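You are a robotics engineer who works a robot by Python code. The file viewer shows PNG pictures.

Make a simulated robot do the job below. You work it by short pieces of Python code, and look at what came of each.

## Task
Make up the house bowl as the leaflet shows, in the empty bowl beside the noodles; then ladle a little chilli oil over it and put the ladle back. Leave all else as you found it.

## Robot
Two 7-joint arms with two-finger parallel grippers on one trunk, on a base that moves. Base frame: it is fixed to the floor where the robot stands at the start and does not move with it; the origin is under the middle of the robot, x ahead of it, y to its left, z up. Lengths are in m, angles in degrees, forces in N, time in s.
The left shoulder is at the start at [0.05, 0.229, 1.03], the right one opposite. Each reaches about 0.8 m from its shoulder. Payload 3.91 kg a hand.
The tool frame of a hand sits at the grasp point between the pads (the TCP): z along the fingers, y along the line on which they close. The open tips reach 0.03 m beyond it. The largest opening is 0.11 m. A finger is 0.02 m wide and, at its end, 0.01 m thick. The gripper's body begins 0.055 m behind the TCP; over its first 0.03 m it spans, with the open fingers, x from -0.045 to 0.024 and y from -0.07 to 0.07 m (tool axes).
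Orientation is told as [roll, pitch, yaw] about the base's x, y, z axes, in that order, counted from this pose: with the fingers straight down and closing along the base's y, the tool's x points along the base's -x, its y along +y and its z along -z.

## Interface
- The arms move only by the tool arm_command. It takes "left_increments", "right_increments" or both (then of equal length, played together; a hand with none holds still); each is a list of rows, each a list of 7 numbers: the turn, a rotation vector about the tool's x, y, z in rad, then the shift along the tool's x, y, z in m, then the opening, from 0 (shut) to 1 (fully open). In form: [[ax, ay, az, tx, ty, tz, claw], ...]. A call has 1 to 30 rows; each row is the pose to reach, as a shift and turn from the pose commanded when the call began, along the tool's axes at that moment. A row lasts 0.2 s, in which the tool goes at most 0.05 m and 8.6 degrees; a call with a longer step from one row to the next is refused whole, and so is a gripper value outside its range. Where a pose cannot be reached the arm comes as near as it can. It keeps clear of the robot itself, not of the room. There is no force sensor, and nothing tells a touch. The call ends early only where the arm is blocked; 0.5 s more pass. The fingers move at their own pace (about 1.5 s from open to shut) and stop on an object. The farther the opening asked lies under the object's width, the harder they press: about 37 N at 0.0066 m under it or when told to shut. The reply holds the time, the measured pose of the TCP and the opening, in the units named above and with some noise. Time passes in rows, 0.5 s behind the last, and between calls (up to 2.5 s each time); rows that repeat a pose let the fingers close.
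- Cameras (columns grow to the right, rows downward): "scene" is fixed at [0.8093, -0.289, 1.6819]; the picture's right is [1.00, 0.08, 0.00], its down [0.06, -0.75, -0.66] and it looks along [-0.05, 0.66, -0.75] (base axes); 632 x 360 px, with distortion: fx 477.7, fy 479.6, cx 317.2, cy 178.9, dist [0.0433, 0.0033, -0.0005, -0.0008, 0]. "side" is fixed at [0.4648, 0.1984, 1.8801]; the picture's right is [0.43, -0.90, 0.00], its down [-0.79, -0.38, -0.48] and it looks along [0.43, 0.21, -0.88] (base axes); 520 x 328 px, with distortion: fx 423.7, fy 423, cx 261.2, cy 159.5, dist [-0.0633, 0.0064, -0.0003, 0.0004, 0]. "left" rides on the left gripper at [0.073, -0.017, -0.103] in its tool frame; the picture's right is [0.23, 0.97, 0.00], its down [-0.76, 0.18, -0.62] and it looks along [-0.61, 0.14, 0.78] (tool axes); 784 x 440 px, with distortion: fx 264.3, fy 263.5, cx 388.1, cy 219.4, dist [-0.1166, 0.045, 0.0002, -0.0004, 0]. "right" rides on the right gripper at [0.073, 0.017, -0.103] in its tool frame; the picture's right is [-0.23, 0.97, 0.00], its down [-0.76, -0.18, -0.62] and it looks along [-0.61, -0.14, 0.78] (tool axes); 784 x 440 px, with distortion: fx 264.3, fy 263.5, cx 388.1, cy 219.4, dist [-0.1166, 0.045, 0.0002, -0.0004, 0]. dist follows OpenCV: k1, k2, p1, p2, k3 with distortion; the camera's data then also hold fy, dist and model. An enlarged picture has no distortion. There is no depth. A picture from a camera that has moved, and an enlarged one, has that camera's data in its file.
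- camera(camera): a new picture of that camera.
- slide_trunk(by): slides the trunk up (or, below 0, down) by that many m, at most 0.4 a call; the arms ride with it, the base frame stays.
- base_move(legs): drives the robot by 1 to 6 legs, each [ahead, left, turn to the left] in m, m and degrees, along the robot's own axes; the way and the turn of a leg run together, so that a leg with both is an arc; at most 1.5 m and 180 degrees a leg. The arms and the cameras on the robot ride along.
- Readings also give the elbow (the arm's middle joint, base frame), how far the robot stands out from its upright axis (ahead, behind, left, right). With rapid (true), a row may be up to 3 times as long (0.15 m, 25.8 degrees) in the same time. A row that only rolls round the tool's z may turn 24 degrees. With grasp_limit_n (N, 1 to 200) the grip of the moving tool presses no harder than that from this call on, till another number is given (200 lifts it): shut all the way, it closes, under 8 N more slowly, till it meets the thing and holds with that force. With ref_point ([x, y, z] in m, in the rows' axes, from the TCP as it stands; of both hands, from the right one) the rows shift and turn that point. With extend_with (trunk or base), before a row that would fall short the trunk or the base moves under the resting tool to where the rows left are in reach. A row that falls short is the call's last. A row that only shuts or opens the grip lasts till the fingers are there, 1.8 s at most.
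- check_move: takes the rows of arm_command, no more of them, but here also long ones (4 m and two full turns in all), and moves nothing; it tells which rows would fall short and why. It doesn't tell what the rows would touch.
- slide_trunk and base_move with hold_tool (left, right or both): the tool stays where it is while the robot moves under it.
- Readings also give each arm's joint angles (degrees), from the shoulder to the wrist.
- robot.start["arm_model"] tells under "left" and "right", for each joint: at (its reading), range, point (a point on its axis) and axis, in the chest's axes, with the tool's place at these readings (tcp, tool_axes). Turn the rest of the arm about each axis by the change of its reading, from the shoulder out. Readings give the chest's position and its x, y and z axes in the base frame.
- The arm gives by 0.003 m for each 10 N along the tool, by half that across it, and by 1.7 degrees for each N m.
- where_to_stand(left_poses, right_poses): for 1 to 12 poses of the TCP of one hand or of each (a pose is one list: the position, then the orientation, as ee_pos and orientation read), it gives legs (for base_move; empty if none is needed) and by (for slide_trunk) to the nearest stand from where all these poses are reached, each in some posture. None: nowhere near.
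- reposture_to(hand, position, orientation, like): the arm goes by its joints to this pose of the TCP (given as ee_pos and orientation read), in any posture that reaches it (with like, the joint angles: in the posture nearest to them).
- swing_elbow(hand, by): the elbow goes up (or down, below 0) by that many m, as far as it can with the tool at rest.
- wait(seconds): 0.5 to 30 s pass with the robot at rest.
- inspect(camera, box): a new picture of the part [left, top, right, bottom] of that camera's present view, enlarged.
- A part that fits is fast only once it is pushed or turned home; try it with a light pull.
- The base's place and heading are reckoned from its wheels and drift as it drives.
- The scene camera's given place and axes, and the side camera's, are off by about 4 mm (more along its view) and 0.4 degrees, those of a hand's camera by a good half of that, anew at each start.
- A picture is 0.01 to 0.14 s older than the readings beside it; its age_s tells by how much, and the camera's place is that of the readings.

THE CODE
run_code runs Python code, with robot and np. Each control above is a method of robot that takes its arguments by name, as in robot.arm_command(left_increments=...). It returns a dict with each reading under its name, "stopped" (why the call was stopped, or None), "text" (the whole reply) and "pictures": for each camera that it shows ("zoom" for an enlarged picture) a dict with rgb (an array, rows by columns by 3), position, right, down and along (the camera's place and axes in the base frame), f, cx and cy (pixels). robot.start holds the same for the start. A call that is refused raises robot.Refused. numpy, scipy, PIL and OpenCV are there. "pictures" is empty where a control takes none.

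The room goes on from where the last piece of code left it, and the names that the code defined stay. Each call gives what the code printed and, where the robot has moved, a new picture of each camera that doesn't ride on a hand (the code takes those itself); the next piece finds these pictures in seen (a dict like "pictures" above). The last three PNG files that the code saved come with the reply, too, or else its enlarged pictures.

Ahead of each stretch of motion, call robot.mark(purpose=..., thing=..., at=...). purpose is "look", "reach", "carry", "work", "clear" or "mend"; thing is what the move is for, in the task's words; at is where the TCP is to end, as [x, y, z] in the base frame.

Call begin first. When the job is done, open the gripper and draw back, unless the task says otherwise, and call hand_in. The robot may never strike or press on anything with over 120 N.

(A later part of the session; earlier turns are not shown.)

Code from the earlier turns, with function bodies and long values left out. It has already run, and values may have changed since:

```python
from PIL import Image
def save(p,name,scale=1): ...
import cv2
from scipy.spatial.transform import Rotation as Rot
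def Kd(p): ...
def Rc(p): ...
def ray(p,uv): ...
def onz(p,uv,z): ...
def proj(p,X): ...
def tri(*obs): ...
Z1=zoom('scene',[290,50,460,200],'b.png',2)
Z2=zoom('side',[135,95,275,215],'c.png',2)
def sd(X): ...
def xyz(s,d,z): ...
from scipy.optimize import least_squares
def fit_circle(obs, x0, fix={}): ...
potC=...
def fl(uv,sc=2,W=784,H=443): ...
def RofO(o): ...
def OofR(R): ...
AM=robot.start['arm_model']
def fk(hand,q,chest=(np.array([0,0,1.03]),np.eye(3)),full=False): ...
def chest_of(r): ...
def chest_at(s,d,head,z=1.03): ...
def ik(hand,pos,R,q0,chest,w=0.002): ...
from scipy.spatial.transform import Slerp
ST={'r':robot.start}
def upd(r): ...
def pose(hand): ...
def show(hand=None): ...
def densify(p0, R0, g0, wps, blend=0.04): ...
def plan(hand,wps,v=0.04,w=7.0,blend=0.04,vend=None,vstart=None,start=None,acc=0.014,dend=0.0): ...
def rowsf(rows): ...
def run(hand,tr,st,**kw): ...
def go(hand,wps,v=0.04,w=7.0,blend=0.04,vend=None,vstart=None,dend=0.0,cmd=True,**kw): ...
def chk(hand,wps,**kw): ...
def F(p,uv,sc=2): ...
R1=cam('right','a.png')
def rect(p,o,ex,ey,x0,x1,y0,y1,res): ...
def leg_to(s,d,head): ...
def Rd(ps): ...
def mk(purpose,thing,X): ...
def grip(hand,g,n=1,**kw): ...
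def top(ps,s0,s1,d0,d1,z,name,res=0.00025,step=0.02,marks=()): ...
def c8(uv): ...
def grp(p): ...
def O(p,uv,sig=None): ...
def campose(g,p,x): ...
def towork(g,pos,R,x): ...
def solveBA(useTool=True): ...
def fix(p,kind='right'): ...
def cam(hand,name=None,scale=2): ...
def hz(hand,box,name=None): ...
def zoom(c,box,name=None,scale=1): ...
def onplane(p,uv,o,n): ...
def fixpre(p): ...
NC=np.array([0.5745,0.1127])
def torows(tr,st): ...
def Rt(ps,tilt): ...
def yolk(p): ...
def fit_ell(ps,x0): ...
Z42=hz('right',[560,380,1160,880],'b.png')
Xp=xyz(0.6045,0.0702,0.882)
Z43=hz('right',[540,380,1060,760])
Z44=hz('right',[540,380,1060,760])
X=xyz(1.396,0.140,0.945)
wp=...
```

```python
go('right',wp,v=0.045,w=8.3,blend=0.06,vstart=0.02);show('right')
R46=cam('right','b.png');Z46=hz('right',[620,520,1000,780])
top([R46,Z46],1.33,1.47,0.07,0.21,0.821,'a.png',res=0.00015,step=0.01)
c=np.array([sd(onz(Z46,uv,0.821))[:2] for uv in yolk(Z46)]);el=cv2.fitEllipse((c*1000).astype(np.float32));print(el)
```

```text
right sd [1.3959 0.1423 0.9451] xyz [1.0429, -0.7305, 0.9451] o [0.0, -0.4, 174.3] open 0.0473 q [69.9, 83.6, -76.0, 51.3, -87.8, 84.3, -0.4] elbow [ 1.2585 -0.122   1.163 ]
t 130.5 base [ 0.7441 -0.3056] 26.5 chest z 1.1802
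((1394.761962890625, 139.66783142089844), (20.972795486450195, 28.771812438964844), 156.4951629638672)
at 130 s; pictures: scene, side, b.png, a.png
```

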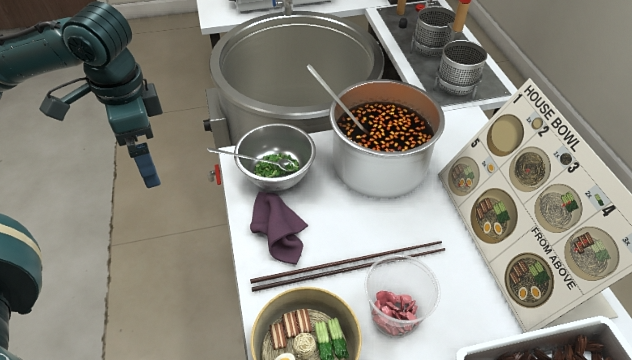

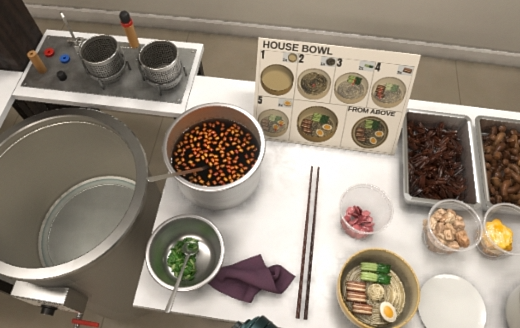

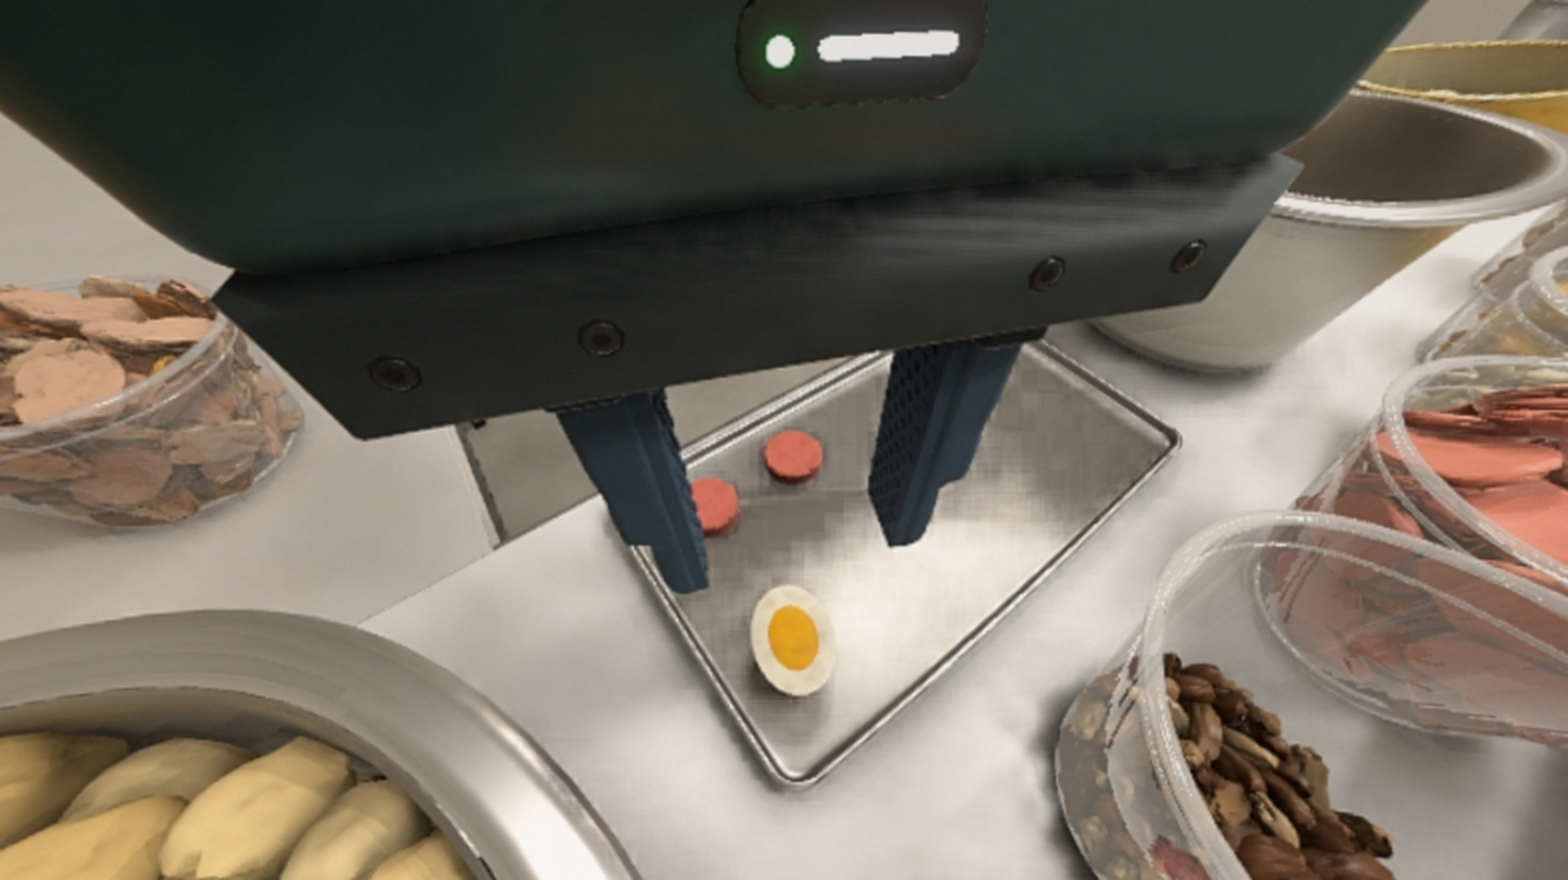

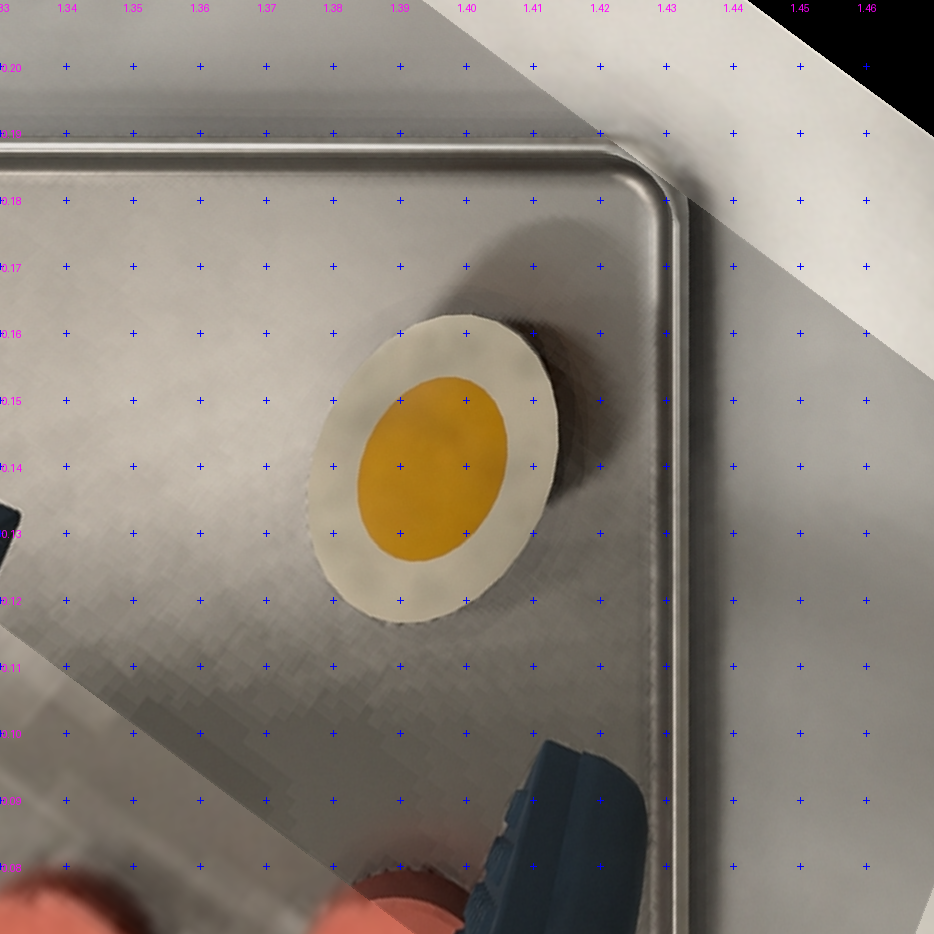

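```python
bg=[F(R46,x) for x in [(0,641),(90,617),(200,609),(360,626),(450,680),(540,755),(637,876)]]
bg1=[F(R1,x) for x in [(1140,366),(1185,374),(1212,395),(1200,412),(1160,421),(1110,420)]]
c,e=fit_circle([(R46,bg),(fixpre(R1),bg1)],[1.2,-0.9,0.91,0.15]);print(sd(c[:3]),c[3],e)
for z in (0.89,0.91,0.93,0.95): print(z,[sd(onz(R46,uv,z))[:2].round(3) for uv in bg[2:]])
```

```text
[1.6275 0.2097 0.9199] 0.1652811483364546 0.006846047365900693
0.89 [array([1.557, 0.041]), array([1.517, 0.078]), array([1.497, 0.111]), array([1.482, 0.145]), array([1.473, 0.183])]
0.91 [array([1.542, 0.062]), array([1.507, 0.094]), array([1.49 , 0.123]), array([1.477, 0.152]), array([1.469, 0.185])]
0.93 [array([1.527, 0.082]), array([1.497, 0.109]), array([1.482, 0.134]), array([1.471, 0.159]), array([1.464, 0.187])]
0.95 [array([1.512, 0.102]), array([1.487, 0.125]), array([1.475, 0.145]), array([1.466, 0.166]), array([1.46 , 0.189])]
at 130 s; pictures: none, as the robot has not moved
```

```python
X=xyz(1.3947,0.139,0.8418);mk('reach','egg halves',X)
go('right',[(xyz(1.3947,0.139,0.89),Rd(-203.5),0.41),(X,Rd(-203.5),0.385)],v=0.028,vend=0.003,dend=0.005);show('right')
r=grip('right',0.0,grasp_limit_n=5);show('right')
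Z47=hz('right',[540,380,1060,720],'c.png');zg=pose('right')[0][2]
if 0.031<r['right_opening']<0.037:
    mk('carry','egg halves',xyz(0.625,0.114,0.883))
    wp=[(xyz(1.394,0.139,0.96),Rd(-203.5),0),(xyz(1.34,0.135,1.04),Rd(-197),0),(xyz(0.98,0.12,1.055),Rd(-145),0),(xyz(0.67,0.115,1.02),Rd(-97),0),(xyz(0.625,0.114,0.95),Rd(-90),0)]
    go('right',wp,v=0.045,w=8.0,blend=0.06);show('right')
    Z48=hz('right',[520,380,1120,880],'b.png')
    top([cam('right'),Z48],NC[0]-0.08,NC[0]+0.12,NC[1]-0.1,NC[1]+0.1,0.856,'a.png',res=0.0002,step=0.01)
```

```text
right sd [1.3962 0.1391 0.8409] xyz [1.0399, -0.7318, 0.8409] o [0.0, -0.1, 174.0] open 0.0429 q [56.3, 77.3, -79.9, 43.6, -77.8, 69.3, -4.3] elbow [ 1.2473 -0.1029  1.1344]
t 132.9 base [ 0.7441 -0.3056] 26.5 chest z 1.1802
right sd [1.3958 0.1392 0.8408] xyz [1.0399, -0.7313, 0.8408] o [-0.1, -0.1, 174.0] open 0.0337 q [56.2, 77.3, -79.9, 43.7, -77.8, 69.3, -4.2] elbow [ 1.2473 -0.1029  1.1344]
t 134.5 base [ 0.7441 -0.3056] 26.5 chest z 1.1802
right sd [0.6247 0.1149 0.9479] xyz [0.7848, -0.0032, 0.9479] o [0.1, 0.2, -72.3] open 0.0337 q [80.4, 4.9, -87.0, 83.8, -99.8, 90.9, -2.6] elbow [0.9259 0.0829 1.1389]
t 139.8 base [ 0.7441 -0.3056] 26.5 chest z 1.1883
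at 140 s; pictures: scene, side, c.png, b.png, a.png
```

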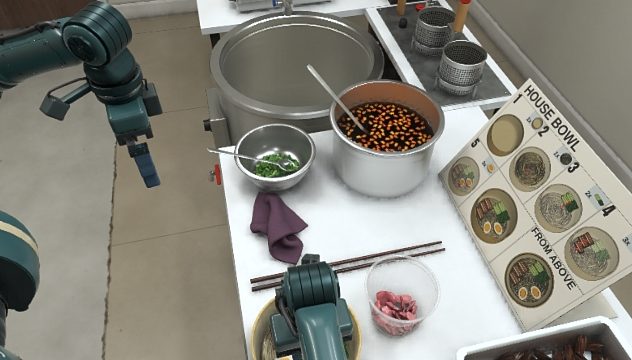

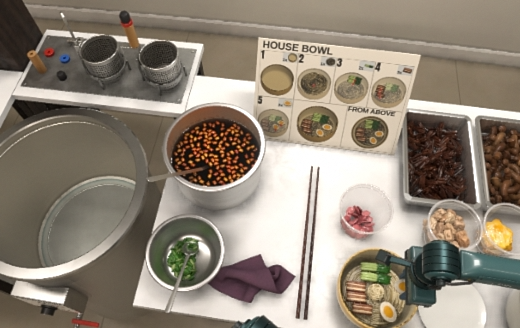

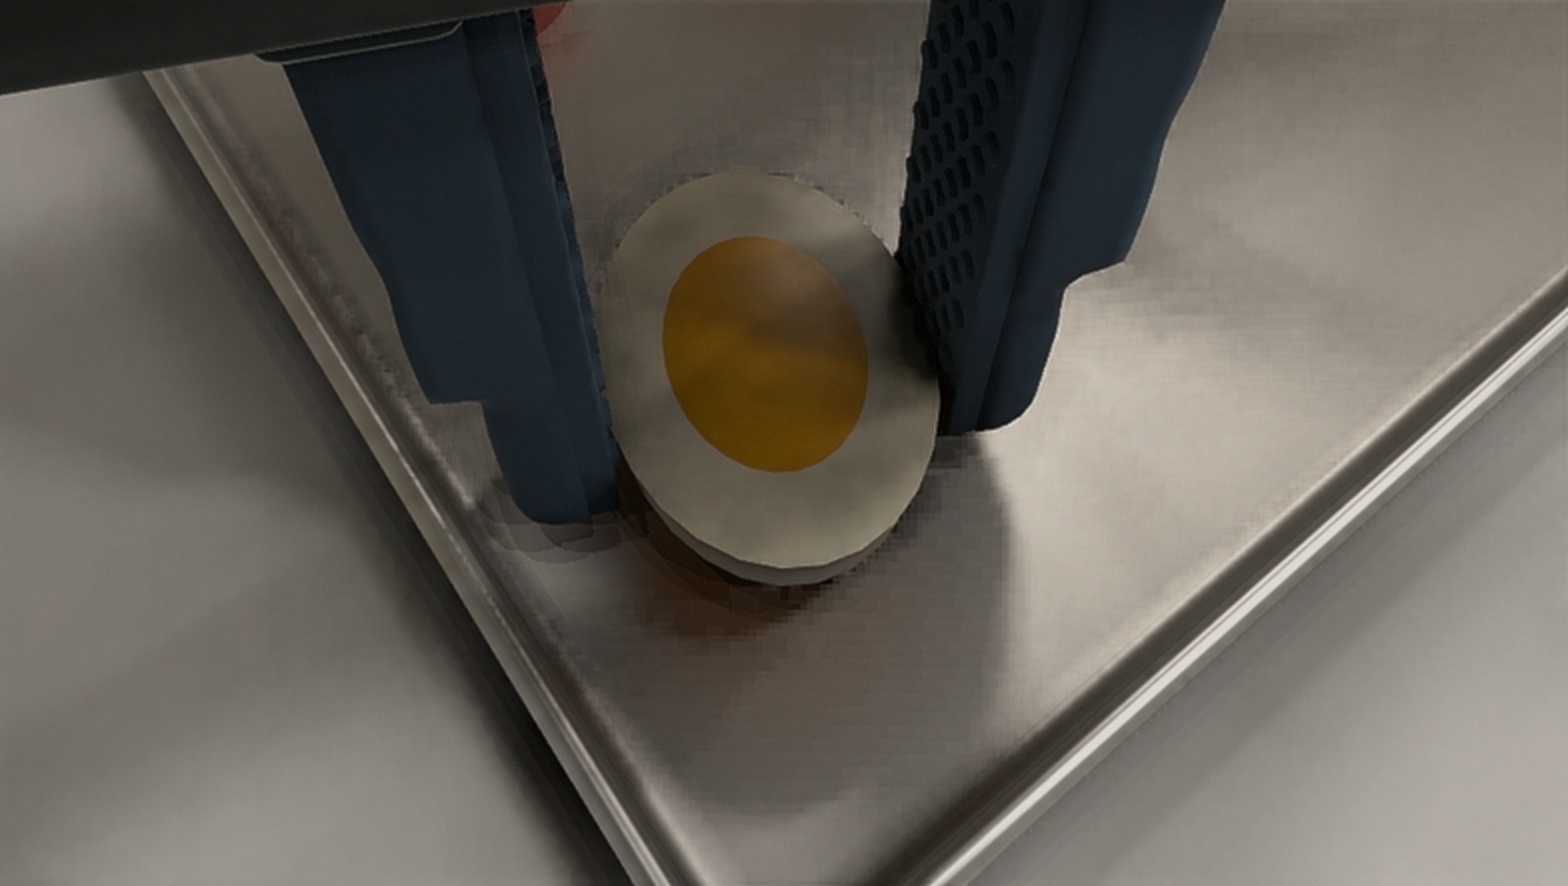

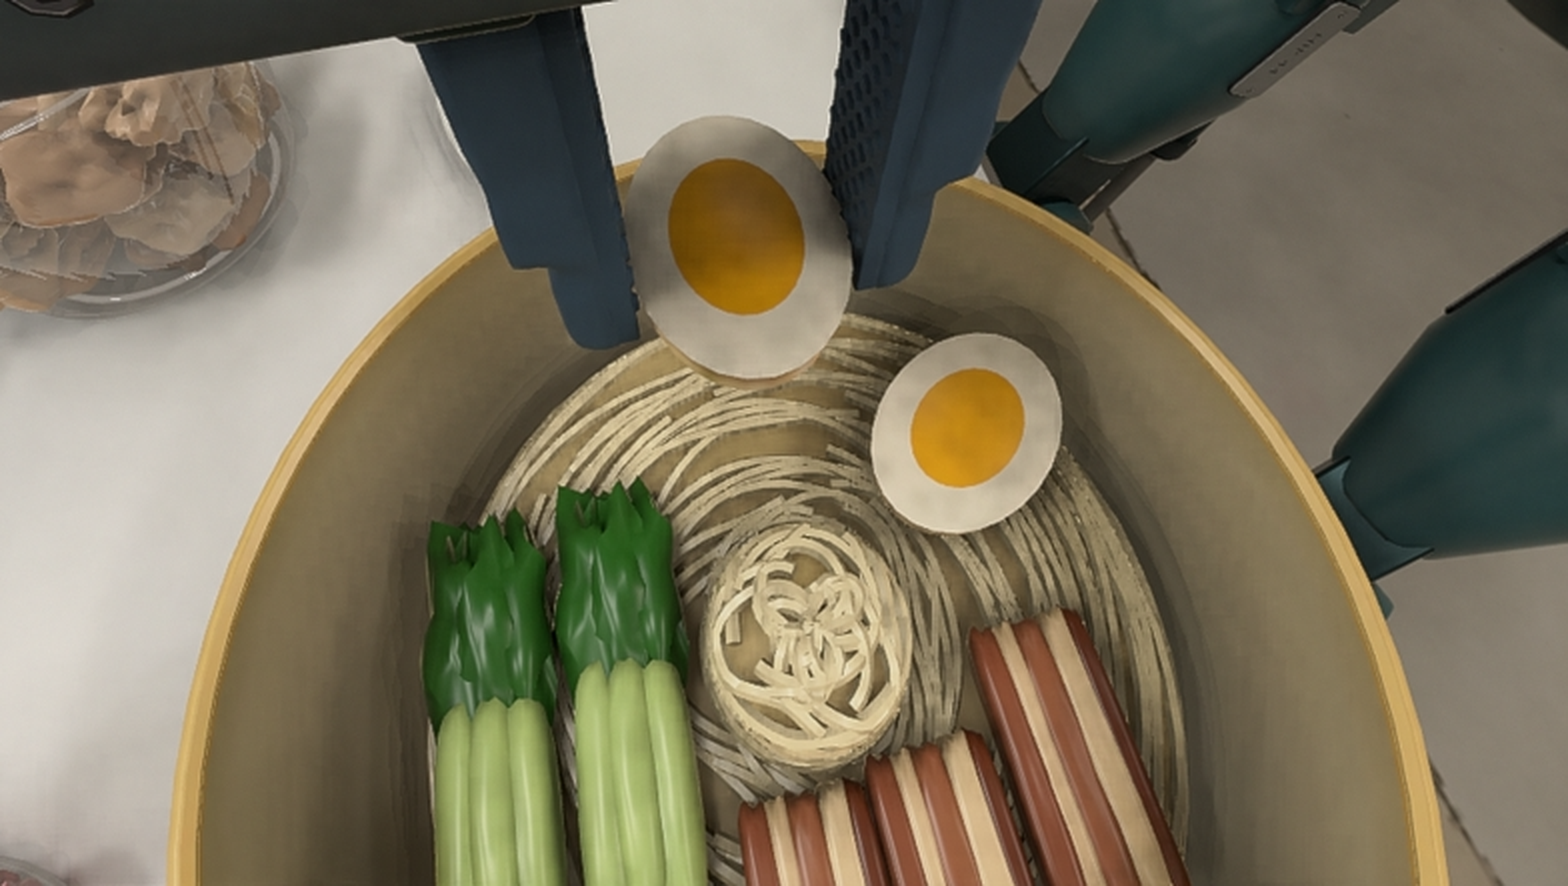

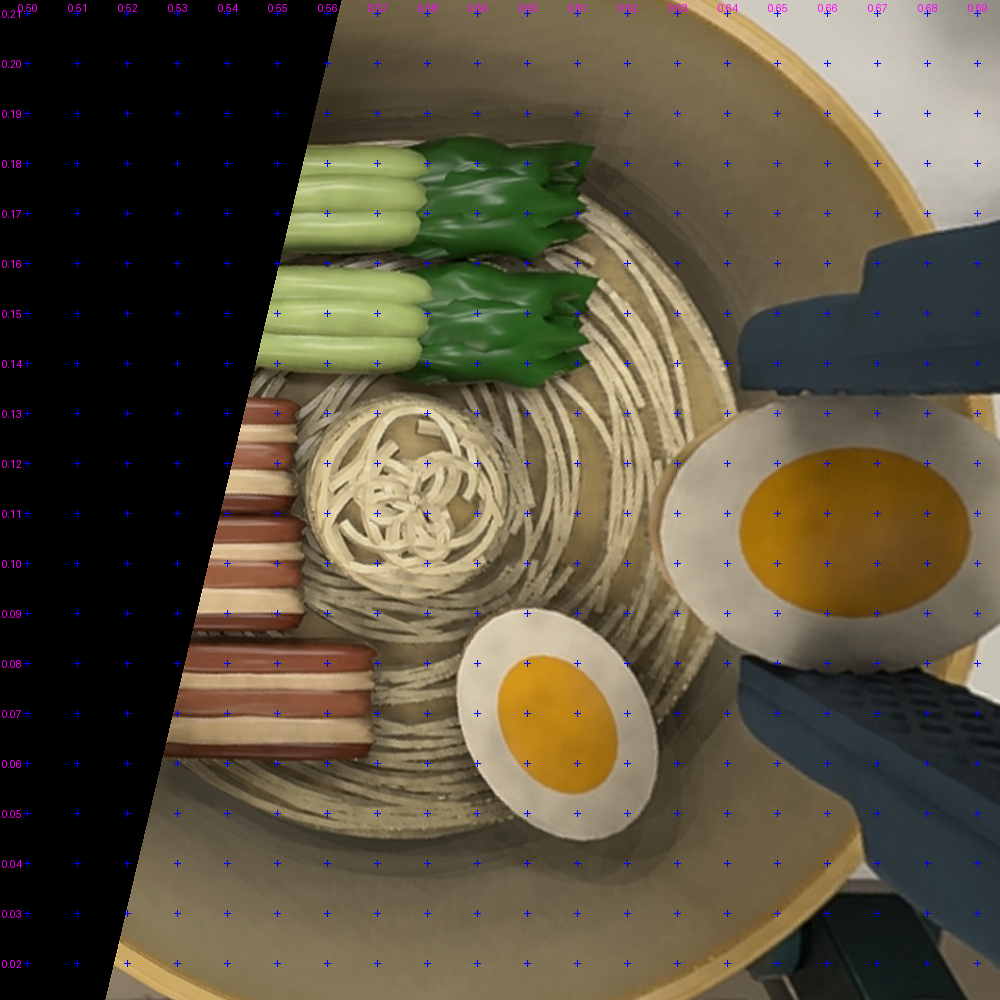

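```python
Xp=xyz(0.6258,0.1168,0.8835);mk('carry','egg halves',Xp)
go('right',[(xyz(0.6258,0.1168,0.915),Rd(-90),0),(Xp,Rd(-90),0)],v=0.022,vend=0.003,dend=0.004);show('right')
Z49=hz('right',[540,380,1060,760])
mk('clear','egg halves',Xp+[0,0,0.08])
grip('right',0.35)
Z50=hz('right',[540,380,1060,760])
go('right',[(xyz(0.6258,0.1168,0.975),Rd(-90),0.35)],v=0.035,vstart=0.004,vend=0.03)
Z51=hz('right',[520,380,1120,880],'b.png')
Image.fromarray(np.hstack([Z49['rgb'][::-1,::-1],Z50['rgb'][::-1,::-1]])).save('c.png')
ZLs=zoom('side',[140,140,230,197],'d.png',2.5)
```

```text
right sd [0.6261 0.1179 0.8812] xyz [0.7881, -0.0037, 0.8812] o [0.1, 0.2, -72.4] open 0.0337 q [74.6, 4.5, -91.6, 80.1, -104.7, 84.6, -4.4] elbow [0.9229 0.073  1.1044]
t 141.3 base [ 0.7441 -0.3056] 26.5 chest z 1.1883
at 144 s; pictures: scene, side, b.png, c.png, d.png
```

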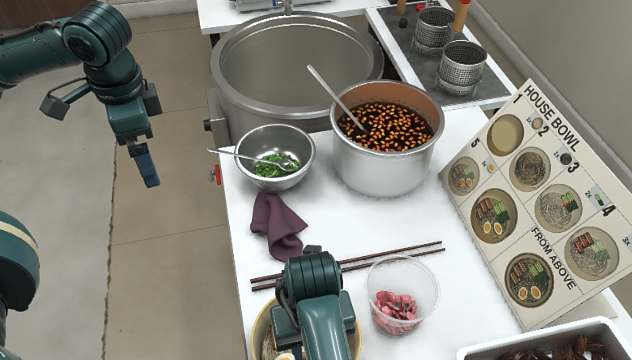

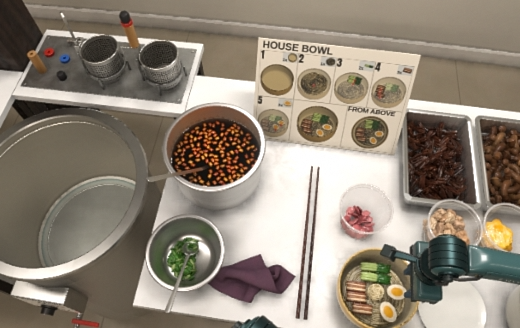

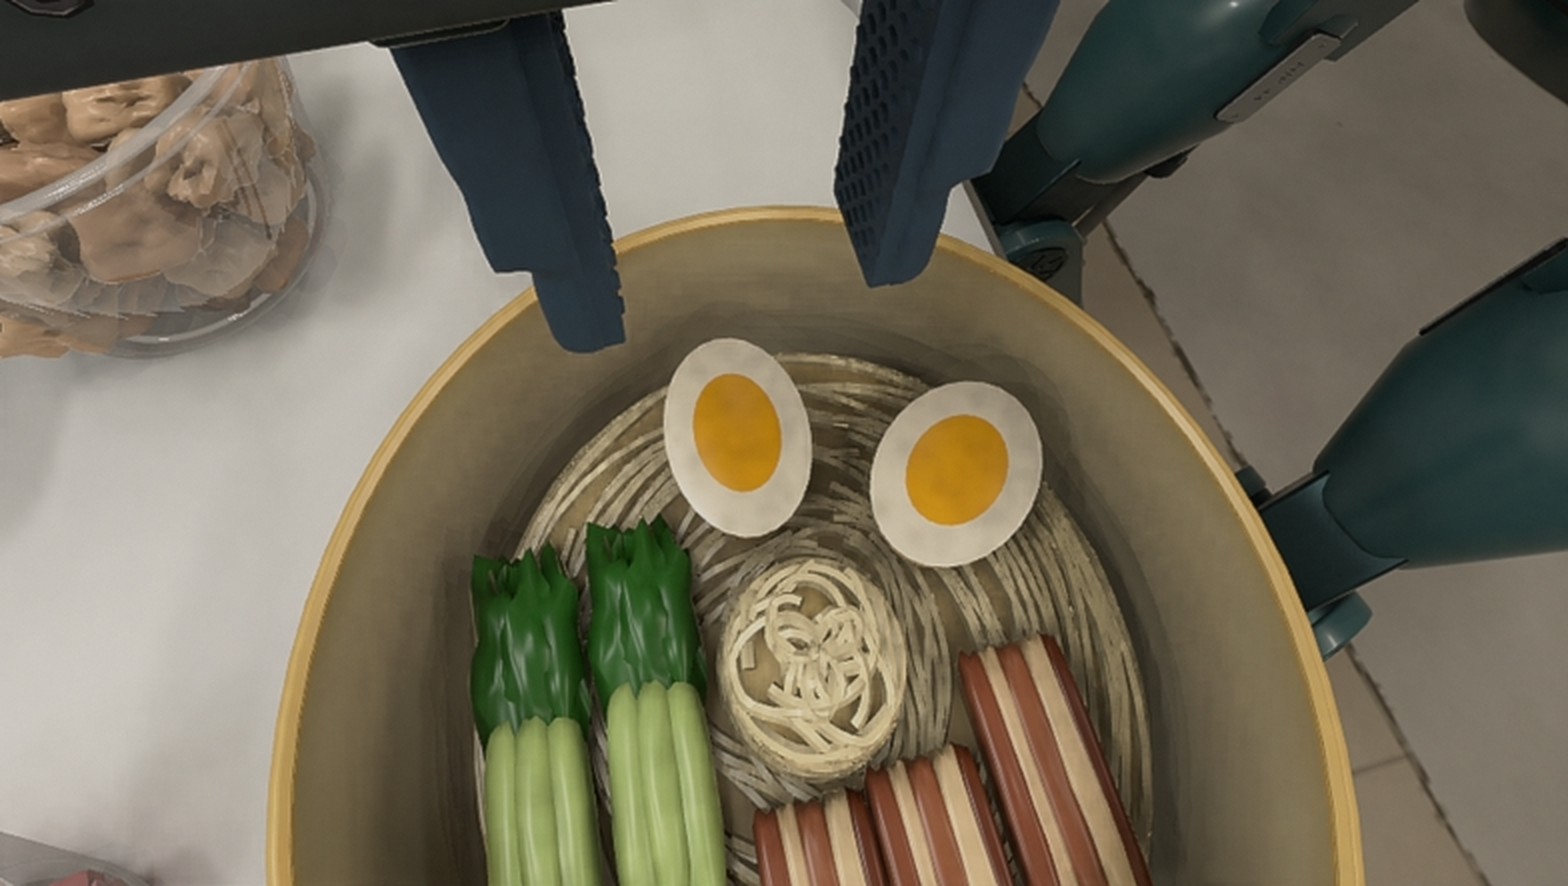

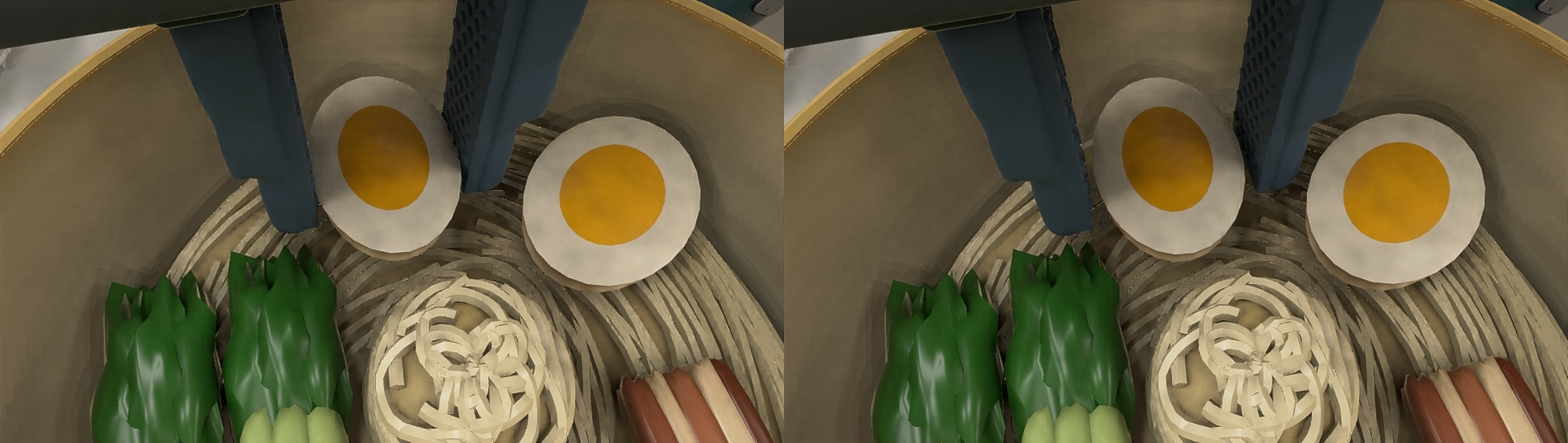

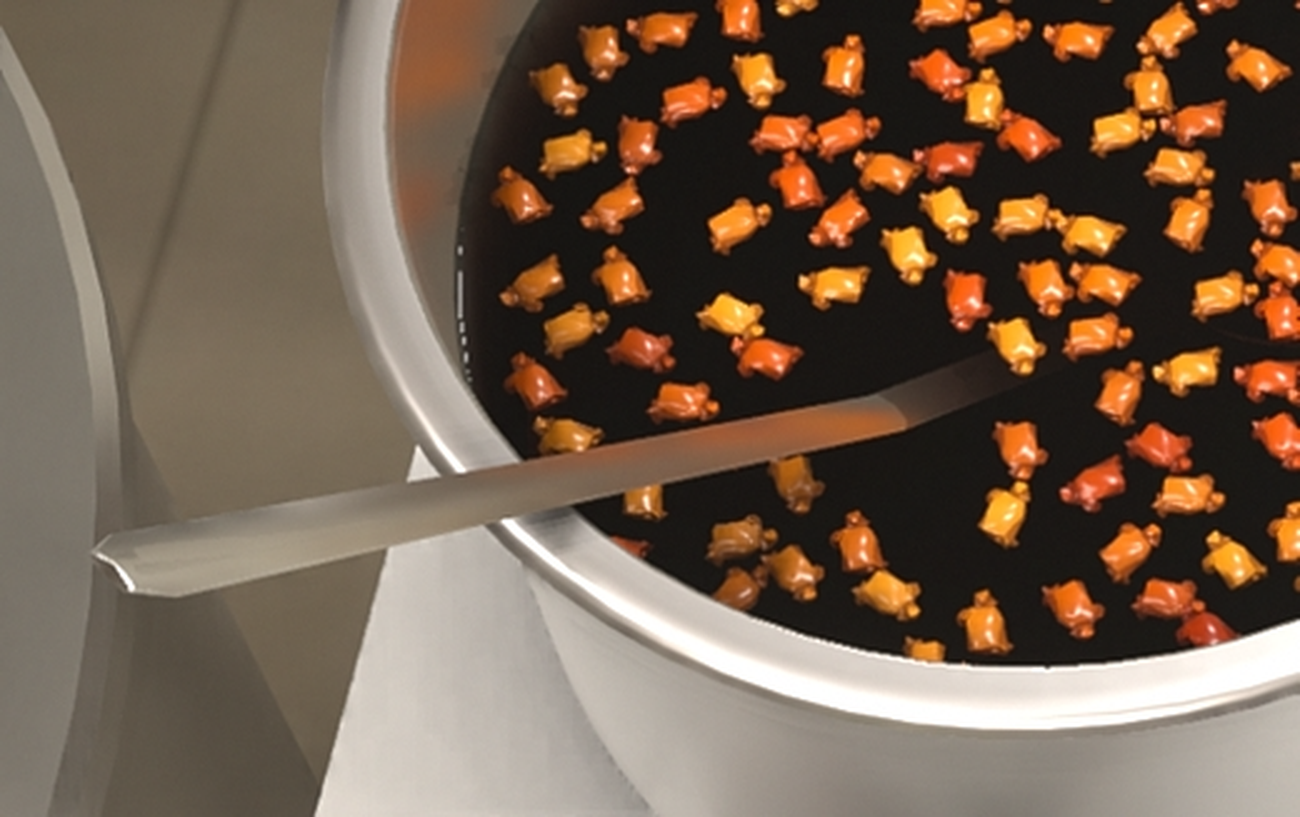

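```python
def avgzoom(c,box,n=4):
    ps=[zoom(c,box) for _ in range(n)];q=dict(ps[0]);q['avg']=np.mean([p['rgb'].astype(float) for p in ps],0);return q
ZO1=avgzoom('side',[165,115,265,195]);ZO2=avgzoom('scene',[330,95,440,160])
def boost(q,name,lo,hi,sc):
    a=np.clip((q['avg']-lo)/(hi-lo),0,1)*255;im=Image.fromarray(a.astype(np.uint8));im.resize((int(im.width*sc),int(im.height*sc)),Image.LANCZOS).save(name)
print(np.percentile(ZO1['avg'][100:220,200:350],[5,25,50]),np.percentile(ZO2['avg'][100:260,200:450],[5,25,50]))
boost(ZO1,'a.png',8,45,2.5);boost(ZO2,'b.png',0,40,2)
ZLc=zoom('scene',[290,58,396,142],'c.png',2)
```

```text
[10.75 21.   26.5 ] [ 2.5  11.25 13.75]
at 144 s; pictures: a.png, b.png, c.png
```

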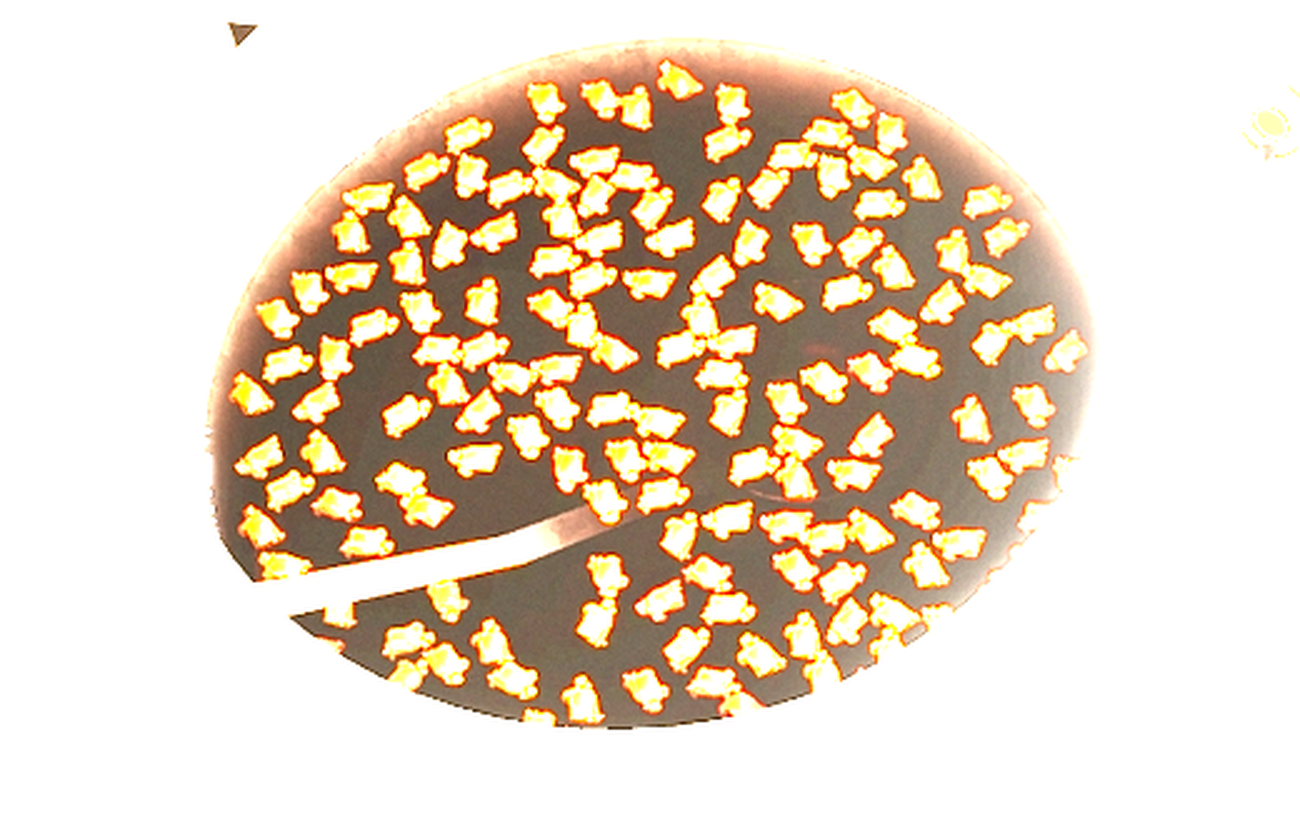

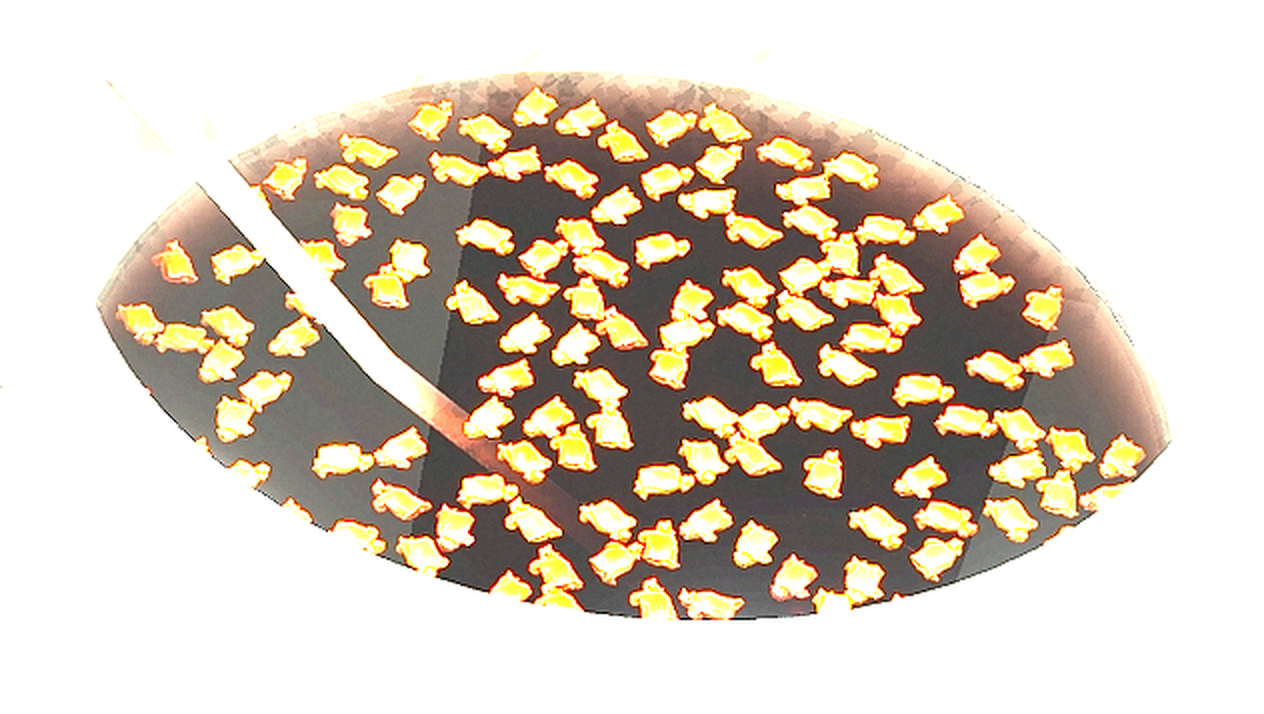

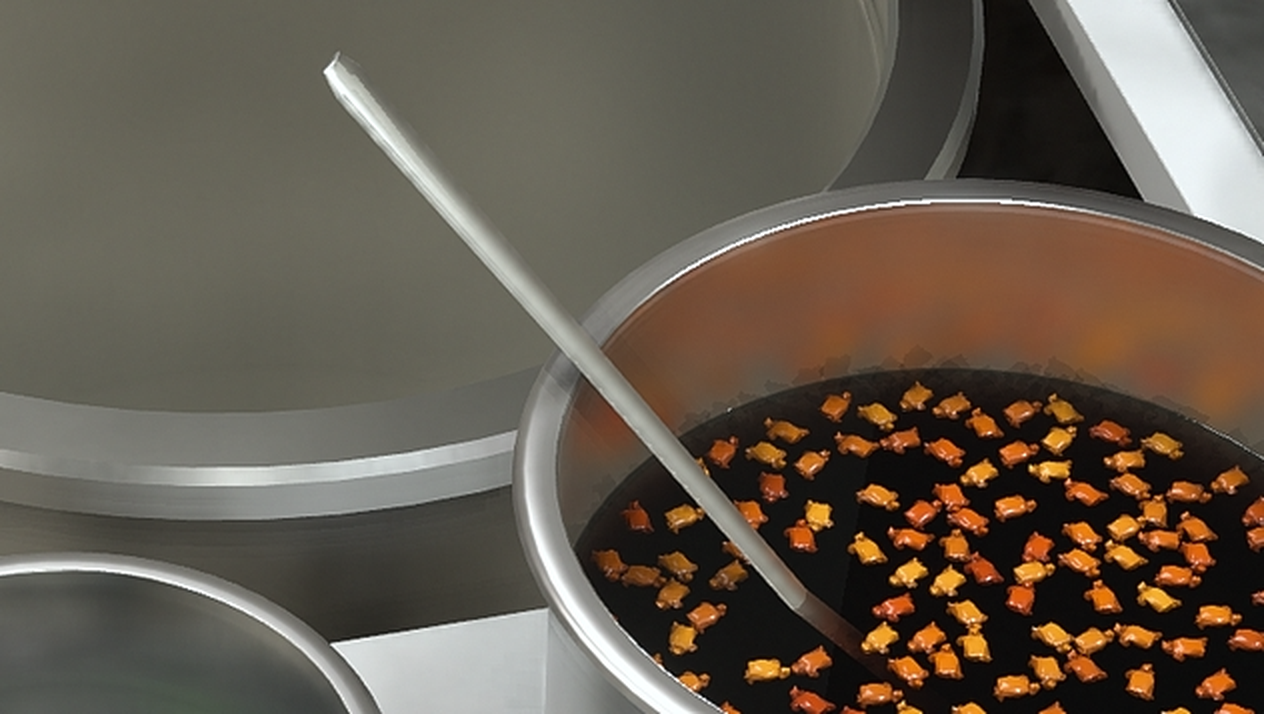

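```python
ZO3=avgzoom('side',[200,135,262,180],n=12)
from scipy import ndimage as ndi
a=ZO3['avg'];bright=ndi.binary_dilation(a.max(2)>55,iterations=5);w=(~bright).astype(float)
rg=a[...,0]-0.5*(a[...,1]+a[...,2]);sm=ndi.gaussian_filter(rg*w,1.5)/np.maximum(ndi.gaussian_filter(w,1.5),1e-3)
lo,hi=np.percentile(sm[~bright],[2,85]);print(lo,hi)
im=np.clip((sm-lo)/(hi-lo),0,1)*255;im=np.dstack([im]*3);im[bright]=(0,0,120)
Image.fromarray(im.astype(np.uint8)).resize((1300,817),Image.LANCZOS).save('a.png')
S=lambda uv:np.array(uv)/2.5
Cc=lambda uv:np.array(uv)/2
for nm,a_,b_ in [('end L',(94,551),(338,53)),('end R',(130,592),(324,71)),('oil L',(880,396),(807,592)),('oil R',(908,427),(792,610)),('oil mid',(897,408),(802,602))]:
    X,e=tri((ZLs,S(a_)),(ZLc,Cc(b_)));print(nm,X,sd(X),e)
fZ1,fZ2=fix(Z1,'scene'),fix(Z2,'side')
potS=np.array([(590,42),(720,68),(815,150),(851,270),(825,380),(730,475),(560,523),(420,490),(325,410),(288,290),(325,170),(440,75)])/2
pot,e=fit_circle([(fZ1,potC),(fZ2,potS)],[0.89,0.55,0.96,0.12]);print('pot rim',pot,e,sd(pot[:3]))
oS=[S(x) for x in [(690,38),(850,62),(1000,150),(1080,260),(1098,340),(520,68),(380,150),(260,280),(210,420),(213,500)]]
oC=[Cc(x) for x in [(580,71),(750,90),(900,142),(1050,250),(1160,400),(420,90),(280,140),(110,285)]]
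oil,e=fit_circle([(ZO1,oS),(ZO2,oC)],[0.9,0.54,0.91,0.11]);print('oil',oil,e,sd(oil[:3]))
```

```text
2.9395158148640066 4.384517913046848
end L [0.7321 0.6054 1.0445] [0.0284 0.2476 1.0445] [0.0012, 0.0012]
end R [0.7288 0.5968 1.0446] [0.0356 0.2419 1.0446] [0.0008, 0.0008]
oil L [0.8649 0.5617 0.9014] [0.11   0.3611 0.9014] [0.0007, 0.0007]
oil R [0.861  0.5536 0.902 ] [0.1165 0.355  0.902 ] [0.0009, 0.0009]
oil mid [0.8638 0.5575 0.9016] [0.1137 0.3588 0.9016] [0.0009, 0.0009]
pot rim [0.9127 0.5409 0.9639 0.1303] 0.0033491144531518913 [0.1442 0.4004 0.9639]
oil [0.9134 0.5417 0.9028 0.1169] 0.002508380518019826 [0.1436 0.4014 0.9028]
at 144 s; pictures: a.png
```

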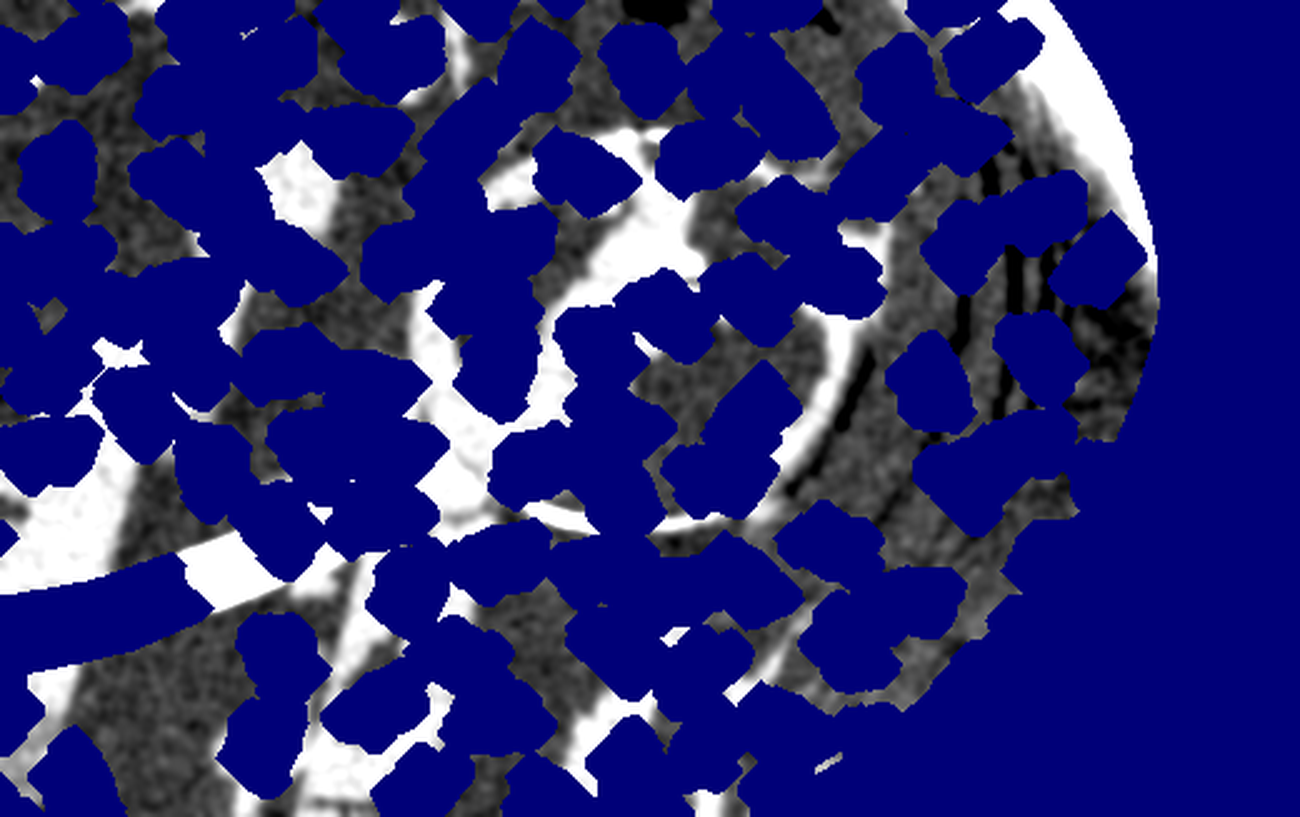

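```python
ZOIL=0.902
def refr(p,uv,n=1.47):
    o,v=ray(p,uv);X=o+v*(ZOIL-o[2])/v[2];h=v[:2]/n;return X,np.r_[h,-np.sqrt(1-h@h)]
cupo=[S(x) for x in [(540,518),(600,535),(680,530),(760,505),(805,455),(840,390),(853,330),(780,170),(650,127),(520,160),(485,185),(415,300),(415,380)]]
LE=xyz(0.032,0.2447,1.0445);LO=xyz(0.1135,0.3585,0.9017);hd=(LO-LE)/np.linalg.norm(LO-LE);hh=np.r_[hd[:2],0]/np.linalg.norm(hd[:2]);side=np.cross([0,0,1],hh)
print(hd,np.degrees(np.arcsin(-hd[2])),np.degrees(np.arctan2(hh[1],hh[0])))
for n in (1.33,1.47):
  # handle under the oil: should continue the line
  for uv in [(200,582),(310,552)]:
    X,v=refr(ZO3,S(uv),n);A=np.c_[v,-hd];t=np.linalg.lstsq(A,LO-X,rcond=None)[0];print(n,'handle',t,np.linalg.norm(X+v*t[0]-LO-hd*t[1]))
  rs=[refr(ZO3,uv,n) for uv in cupo]
  def res(x):
    L,r,tl,lat=x;nrm=np.array([0,0,1])*np.cos(tl)+hh*np.sin(tl);fw=np.cross(side,nrm);c=LO+hd*L+fw*r+side*lat
    return [np.linalg.norm(X+v*((c-X)@nrm)/(v@nrm)-c)-r for X,v in rs]
  s=least_squares(res,[0.07,0.035,0,0]);L,r,tl,lat=s.x;print(n,'L',L,'r',r,'tilt',np.degrees(tl),'lat',lat,np.abs(s.fun).max(),'joint z',(LO+hd*L)[2])
  for t0 in (-20,-10,0,10,20):
    s=least_squares(lambda x:res([x[0],x[1],np.radians(t0),x[2]]),[0.07,0.035,0]);print('   ',t0,s.x,np.sqrt(np.mean(s.fun**2)))
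```

```text
[ 0.6653 -0.2176 -0.7141] 45.57260859572984 -18.109053611932573
1.33 handle [0.0151 0.0197] 0.0006486189155484851
1.33 handle [0.0368 0.0471] 0.001156275957035414
1.33 L 0.09156471444094409 r 0.034357727017665846 tilt -9.925270980884443 lat -0.0011019669743178222 0.0015086596779146713 joint z 0.8363101479036897
    -20 [ 0.092   0.0342 -0.0028] 0.0007672437166576006
    -10 [ 0.0916  0.0344 -0.0011] 0.0005241726953576781
    0 [0.0922 0.0349 0.0009] 0.0008689508993345044
    10 [0.094  0.0361 0.0033] 0.0017725837872161183
    20 [0.0966 0.038  0.0062] 0.0032332242836972907
1.47 handle [0.0151 0.0196] 0.00010512317895356265
1.47 handle [0.0363 0.0465] 0.002465238736650573
1.47 L 0.08885722241702332 r 0.03417731274644157 tilt -12.112086775470544 lat -0.004040125320981496 0.0014323231668505326 joint z 0.838243671139983
    -20 [ 0.0894  0.0342 -0.0052] 0.0006297601179807119
    -10 [ 0.0888  0.0342 -0.0037] 0.0005069687722093935
    0 [ 0.0894  0.0347 -0.0019] 0.0008608465922501608
    10 [0.0909 0.0358 0.0002] 0.0016557858424852219
    20 [0.0934 0.0375 0.0027] 0.0029646771716673927
at 144 s; pictures: none, as the robot has not moved
```

```python
up=np.array([0,0,1.]);
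def RZ(a): return Rot.from_euler('z',a,degrees=True).as_matrix()
def RA(ax,a): return Rot.from_rotvec(np.array(ax)/np.linalg.norm(ax)*np.radians(a)).as_matrix()
def graspR(sg):
    x=sg*side;return np.c_[x,np.cross(hd,x),hd]
def lad_seq(sg,az,rs):
    Rg=graspR(sg);Xg=LE+0.035*hd
    fw=RA(side,-10)@hh;cup=LO+hd*0.09+fw*0.0345;cl=Rg.T@(cup-Xg)
    def P(c,R): return c-R@cl,R
    lev=RA(side,10)@Rg;roll=lambda R,a:R@RA([0,0,1],a)
    c0=xyz(0.155,0.415,0);seq=[('pre',(Xg-0.1*hd,Rg)),('grasp',(Xg,Rg)),('drain',P(c0+[0,0,0.95],roll(lev,rs*50))),('up',P(c0+[0,0,1.03],lev)),
      ('mid',P(xyz(0.37,0.27,1.02),RZ(az/2)@lev)),('bowl',P(xyz(0.575,0.113,0.94),RZ(az)@lev)),('half',P(xyz(0.575,0.113,0.935),roll(RZ(az)@lev,rs*55))),('pour',P(xyz(0.575,0.113,0.935),roll(RZ(az)@lev,rs*105)))]
    return seq
ql=np.array(ST['r']['left_joint angles']);rg=np.array(AM['left']['range'])
def evalseq(seq,ch,q,verbose=False):
    worst=999;tot=0;emax=0;pp,Rp_=fk('left',q,ch)
    for nm,(X,R) in seq:
        sl=Slerp([0,1],Rot.from_matrix([Rp_,R]))
        for t in (0.34,0.67,1):
            qn,e1,e2=ik('left',pp+(X-pp)*t,sl([t])[0].as_matrix(),q,ch,w=0.01);tot+=np.abs(qn-q).sum();q=qn
        pp,Rp_=X,R;m=np.minimum(q-rg[:,0],rg[:,1]-q).min();worst=min(worst,m);emax=max(emax,e1+e2*0.003)
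        if verbose: print('  ',nm,q.round(0),round(e1,4),round(e2,2),'tcp',sd(X).round(3),'elbow',sd(fk('left',q,ch,True)[2][3]).round(3))
    return round(worst,0),round(tot),round(emax,4)
import time;t0=time.time()
for st in [(0.45,-0.34,22,1.19),(0.50,-0.33,27,1.19)]:
  ch=chest_at(*st)
  for sg in (1,-1):
    for az in (0,-35):
      for rs in (1,-1): print(st,sg,az,rs,evalseq(lad_seq(sg,az,rs),ch,ql))
print(time.time()-t0)
```

```text
(0.45, -0.34, 22, 1.19) 1 0 1 (np.float64(0.0), 1299, np.float64(0.0619))
(0.45, -0.34, 22, 1.19) 1 0 -1 (np.float64(0.0), 1394, np.float64(0.1007))
(0.45, -0.34, 22, 1.19) 1 -35 1 (np.float64(0.0), 1145, np.float64(0.0558))
(0.45, -0.34, 22, 1.19) 1 -35 -1 (np.float64(0.0), 1263, np.float64(0.0052))
(0.45, -0.34, 22, 1.19) -1 0 1 (np.float64(0.0), 1143, np.float64(0.0618))
(0.45, -0.34, 22, 1.19) -1 0 -1 (np.float64(0.0), 1292, np.float64(0.1766))
(0.45, -0.34, 22, 1.19) -1 -35 1 (np.float64(0.0), 969, np.float64(0.0051))
(0.45, -0.34, 22, 1.19) -1 -35 -1 (np.float64(0.0), 1014, np.float64(0.0465))
(0.5, -0.33, 27, 1.19) 1 0 1 (np.float64(0.0), 1355, np.float64(0.0512))
(0.5, -0.33, 27, 1.19) 1 0 -1 (np.float64(0.0), 1372, np.float64(0.07))
(0.5, -0.33, 27, 1.19) 1 -35 1 (np.float64(0.0), 1190, np.float64(0.0754))
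(0.5, -0.33, 27, 1.19) 1 -35 -1 (np.float64(0.0), 1269, np.float64(0.0257))
(0.5, -0.33, 27, 1.19) -1 0 1 (np.float64(0.0), 1119, np.float64(0.0308))
(0.5, -0.33, 27, 1.19) -1 0 -1 (np.float64(0.0), 1269, np.float64(0.1481))
(0.5, -0.33, 27, 1.19) -1 -35 1 (np.float64(0.0), 955, np.float64(0.0258))
(0.5, -0.33, 27, 1.19) -1 -35 -1 (np.float64(0.0), 1037, np.float64(0.0258))
33.23365879058838
at 144 s; pictures: none, as the robot has not moved
```

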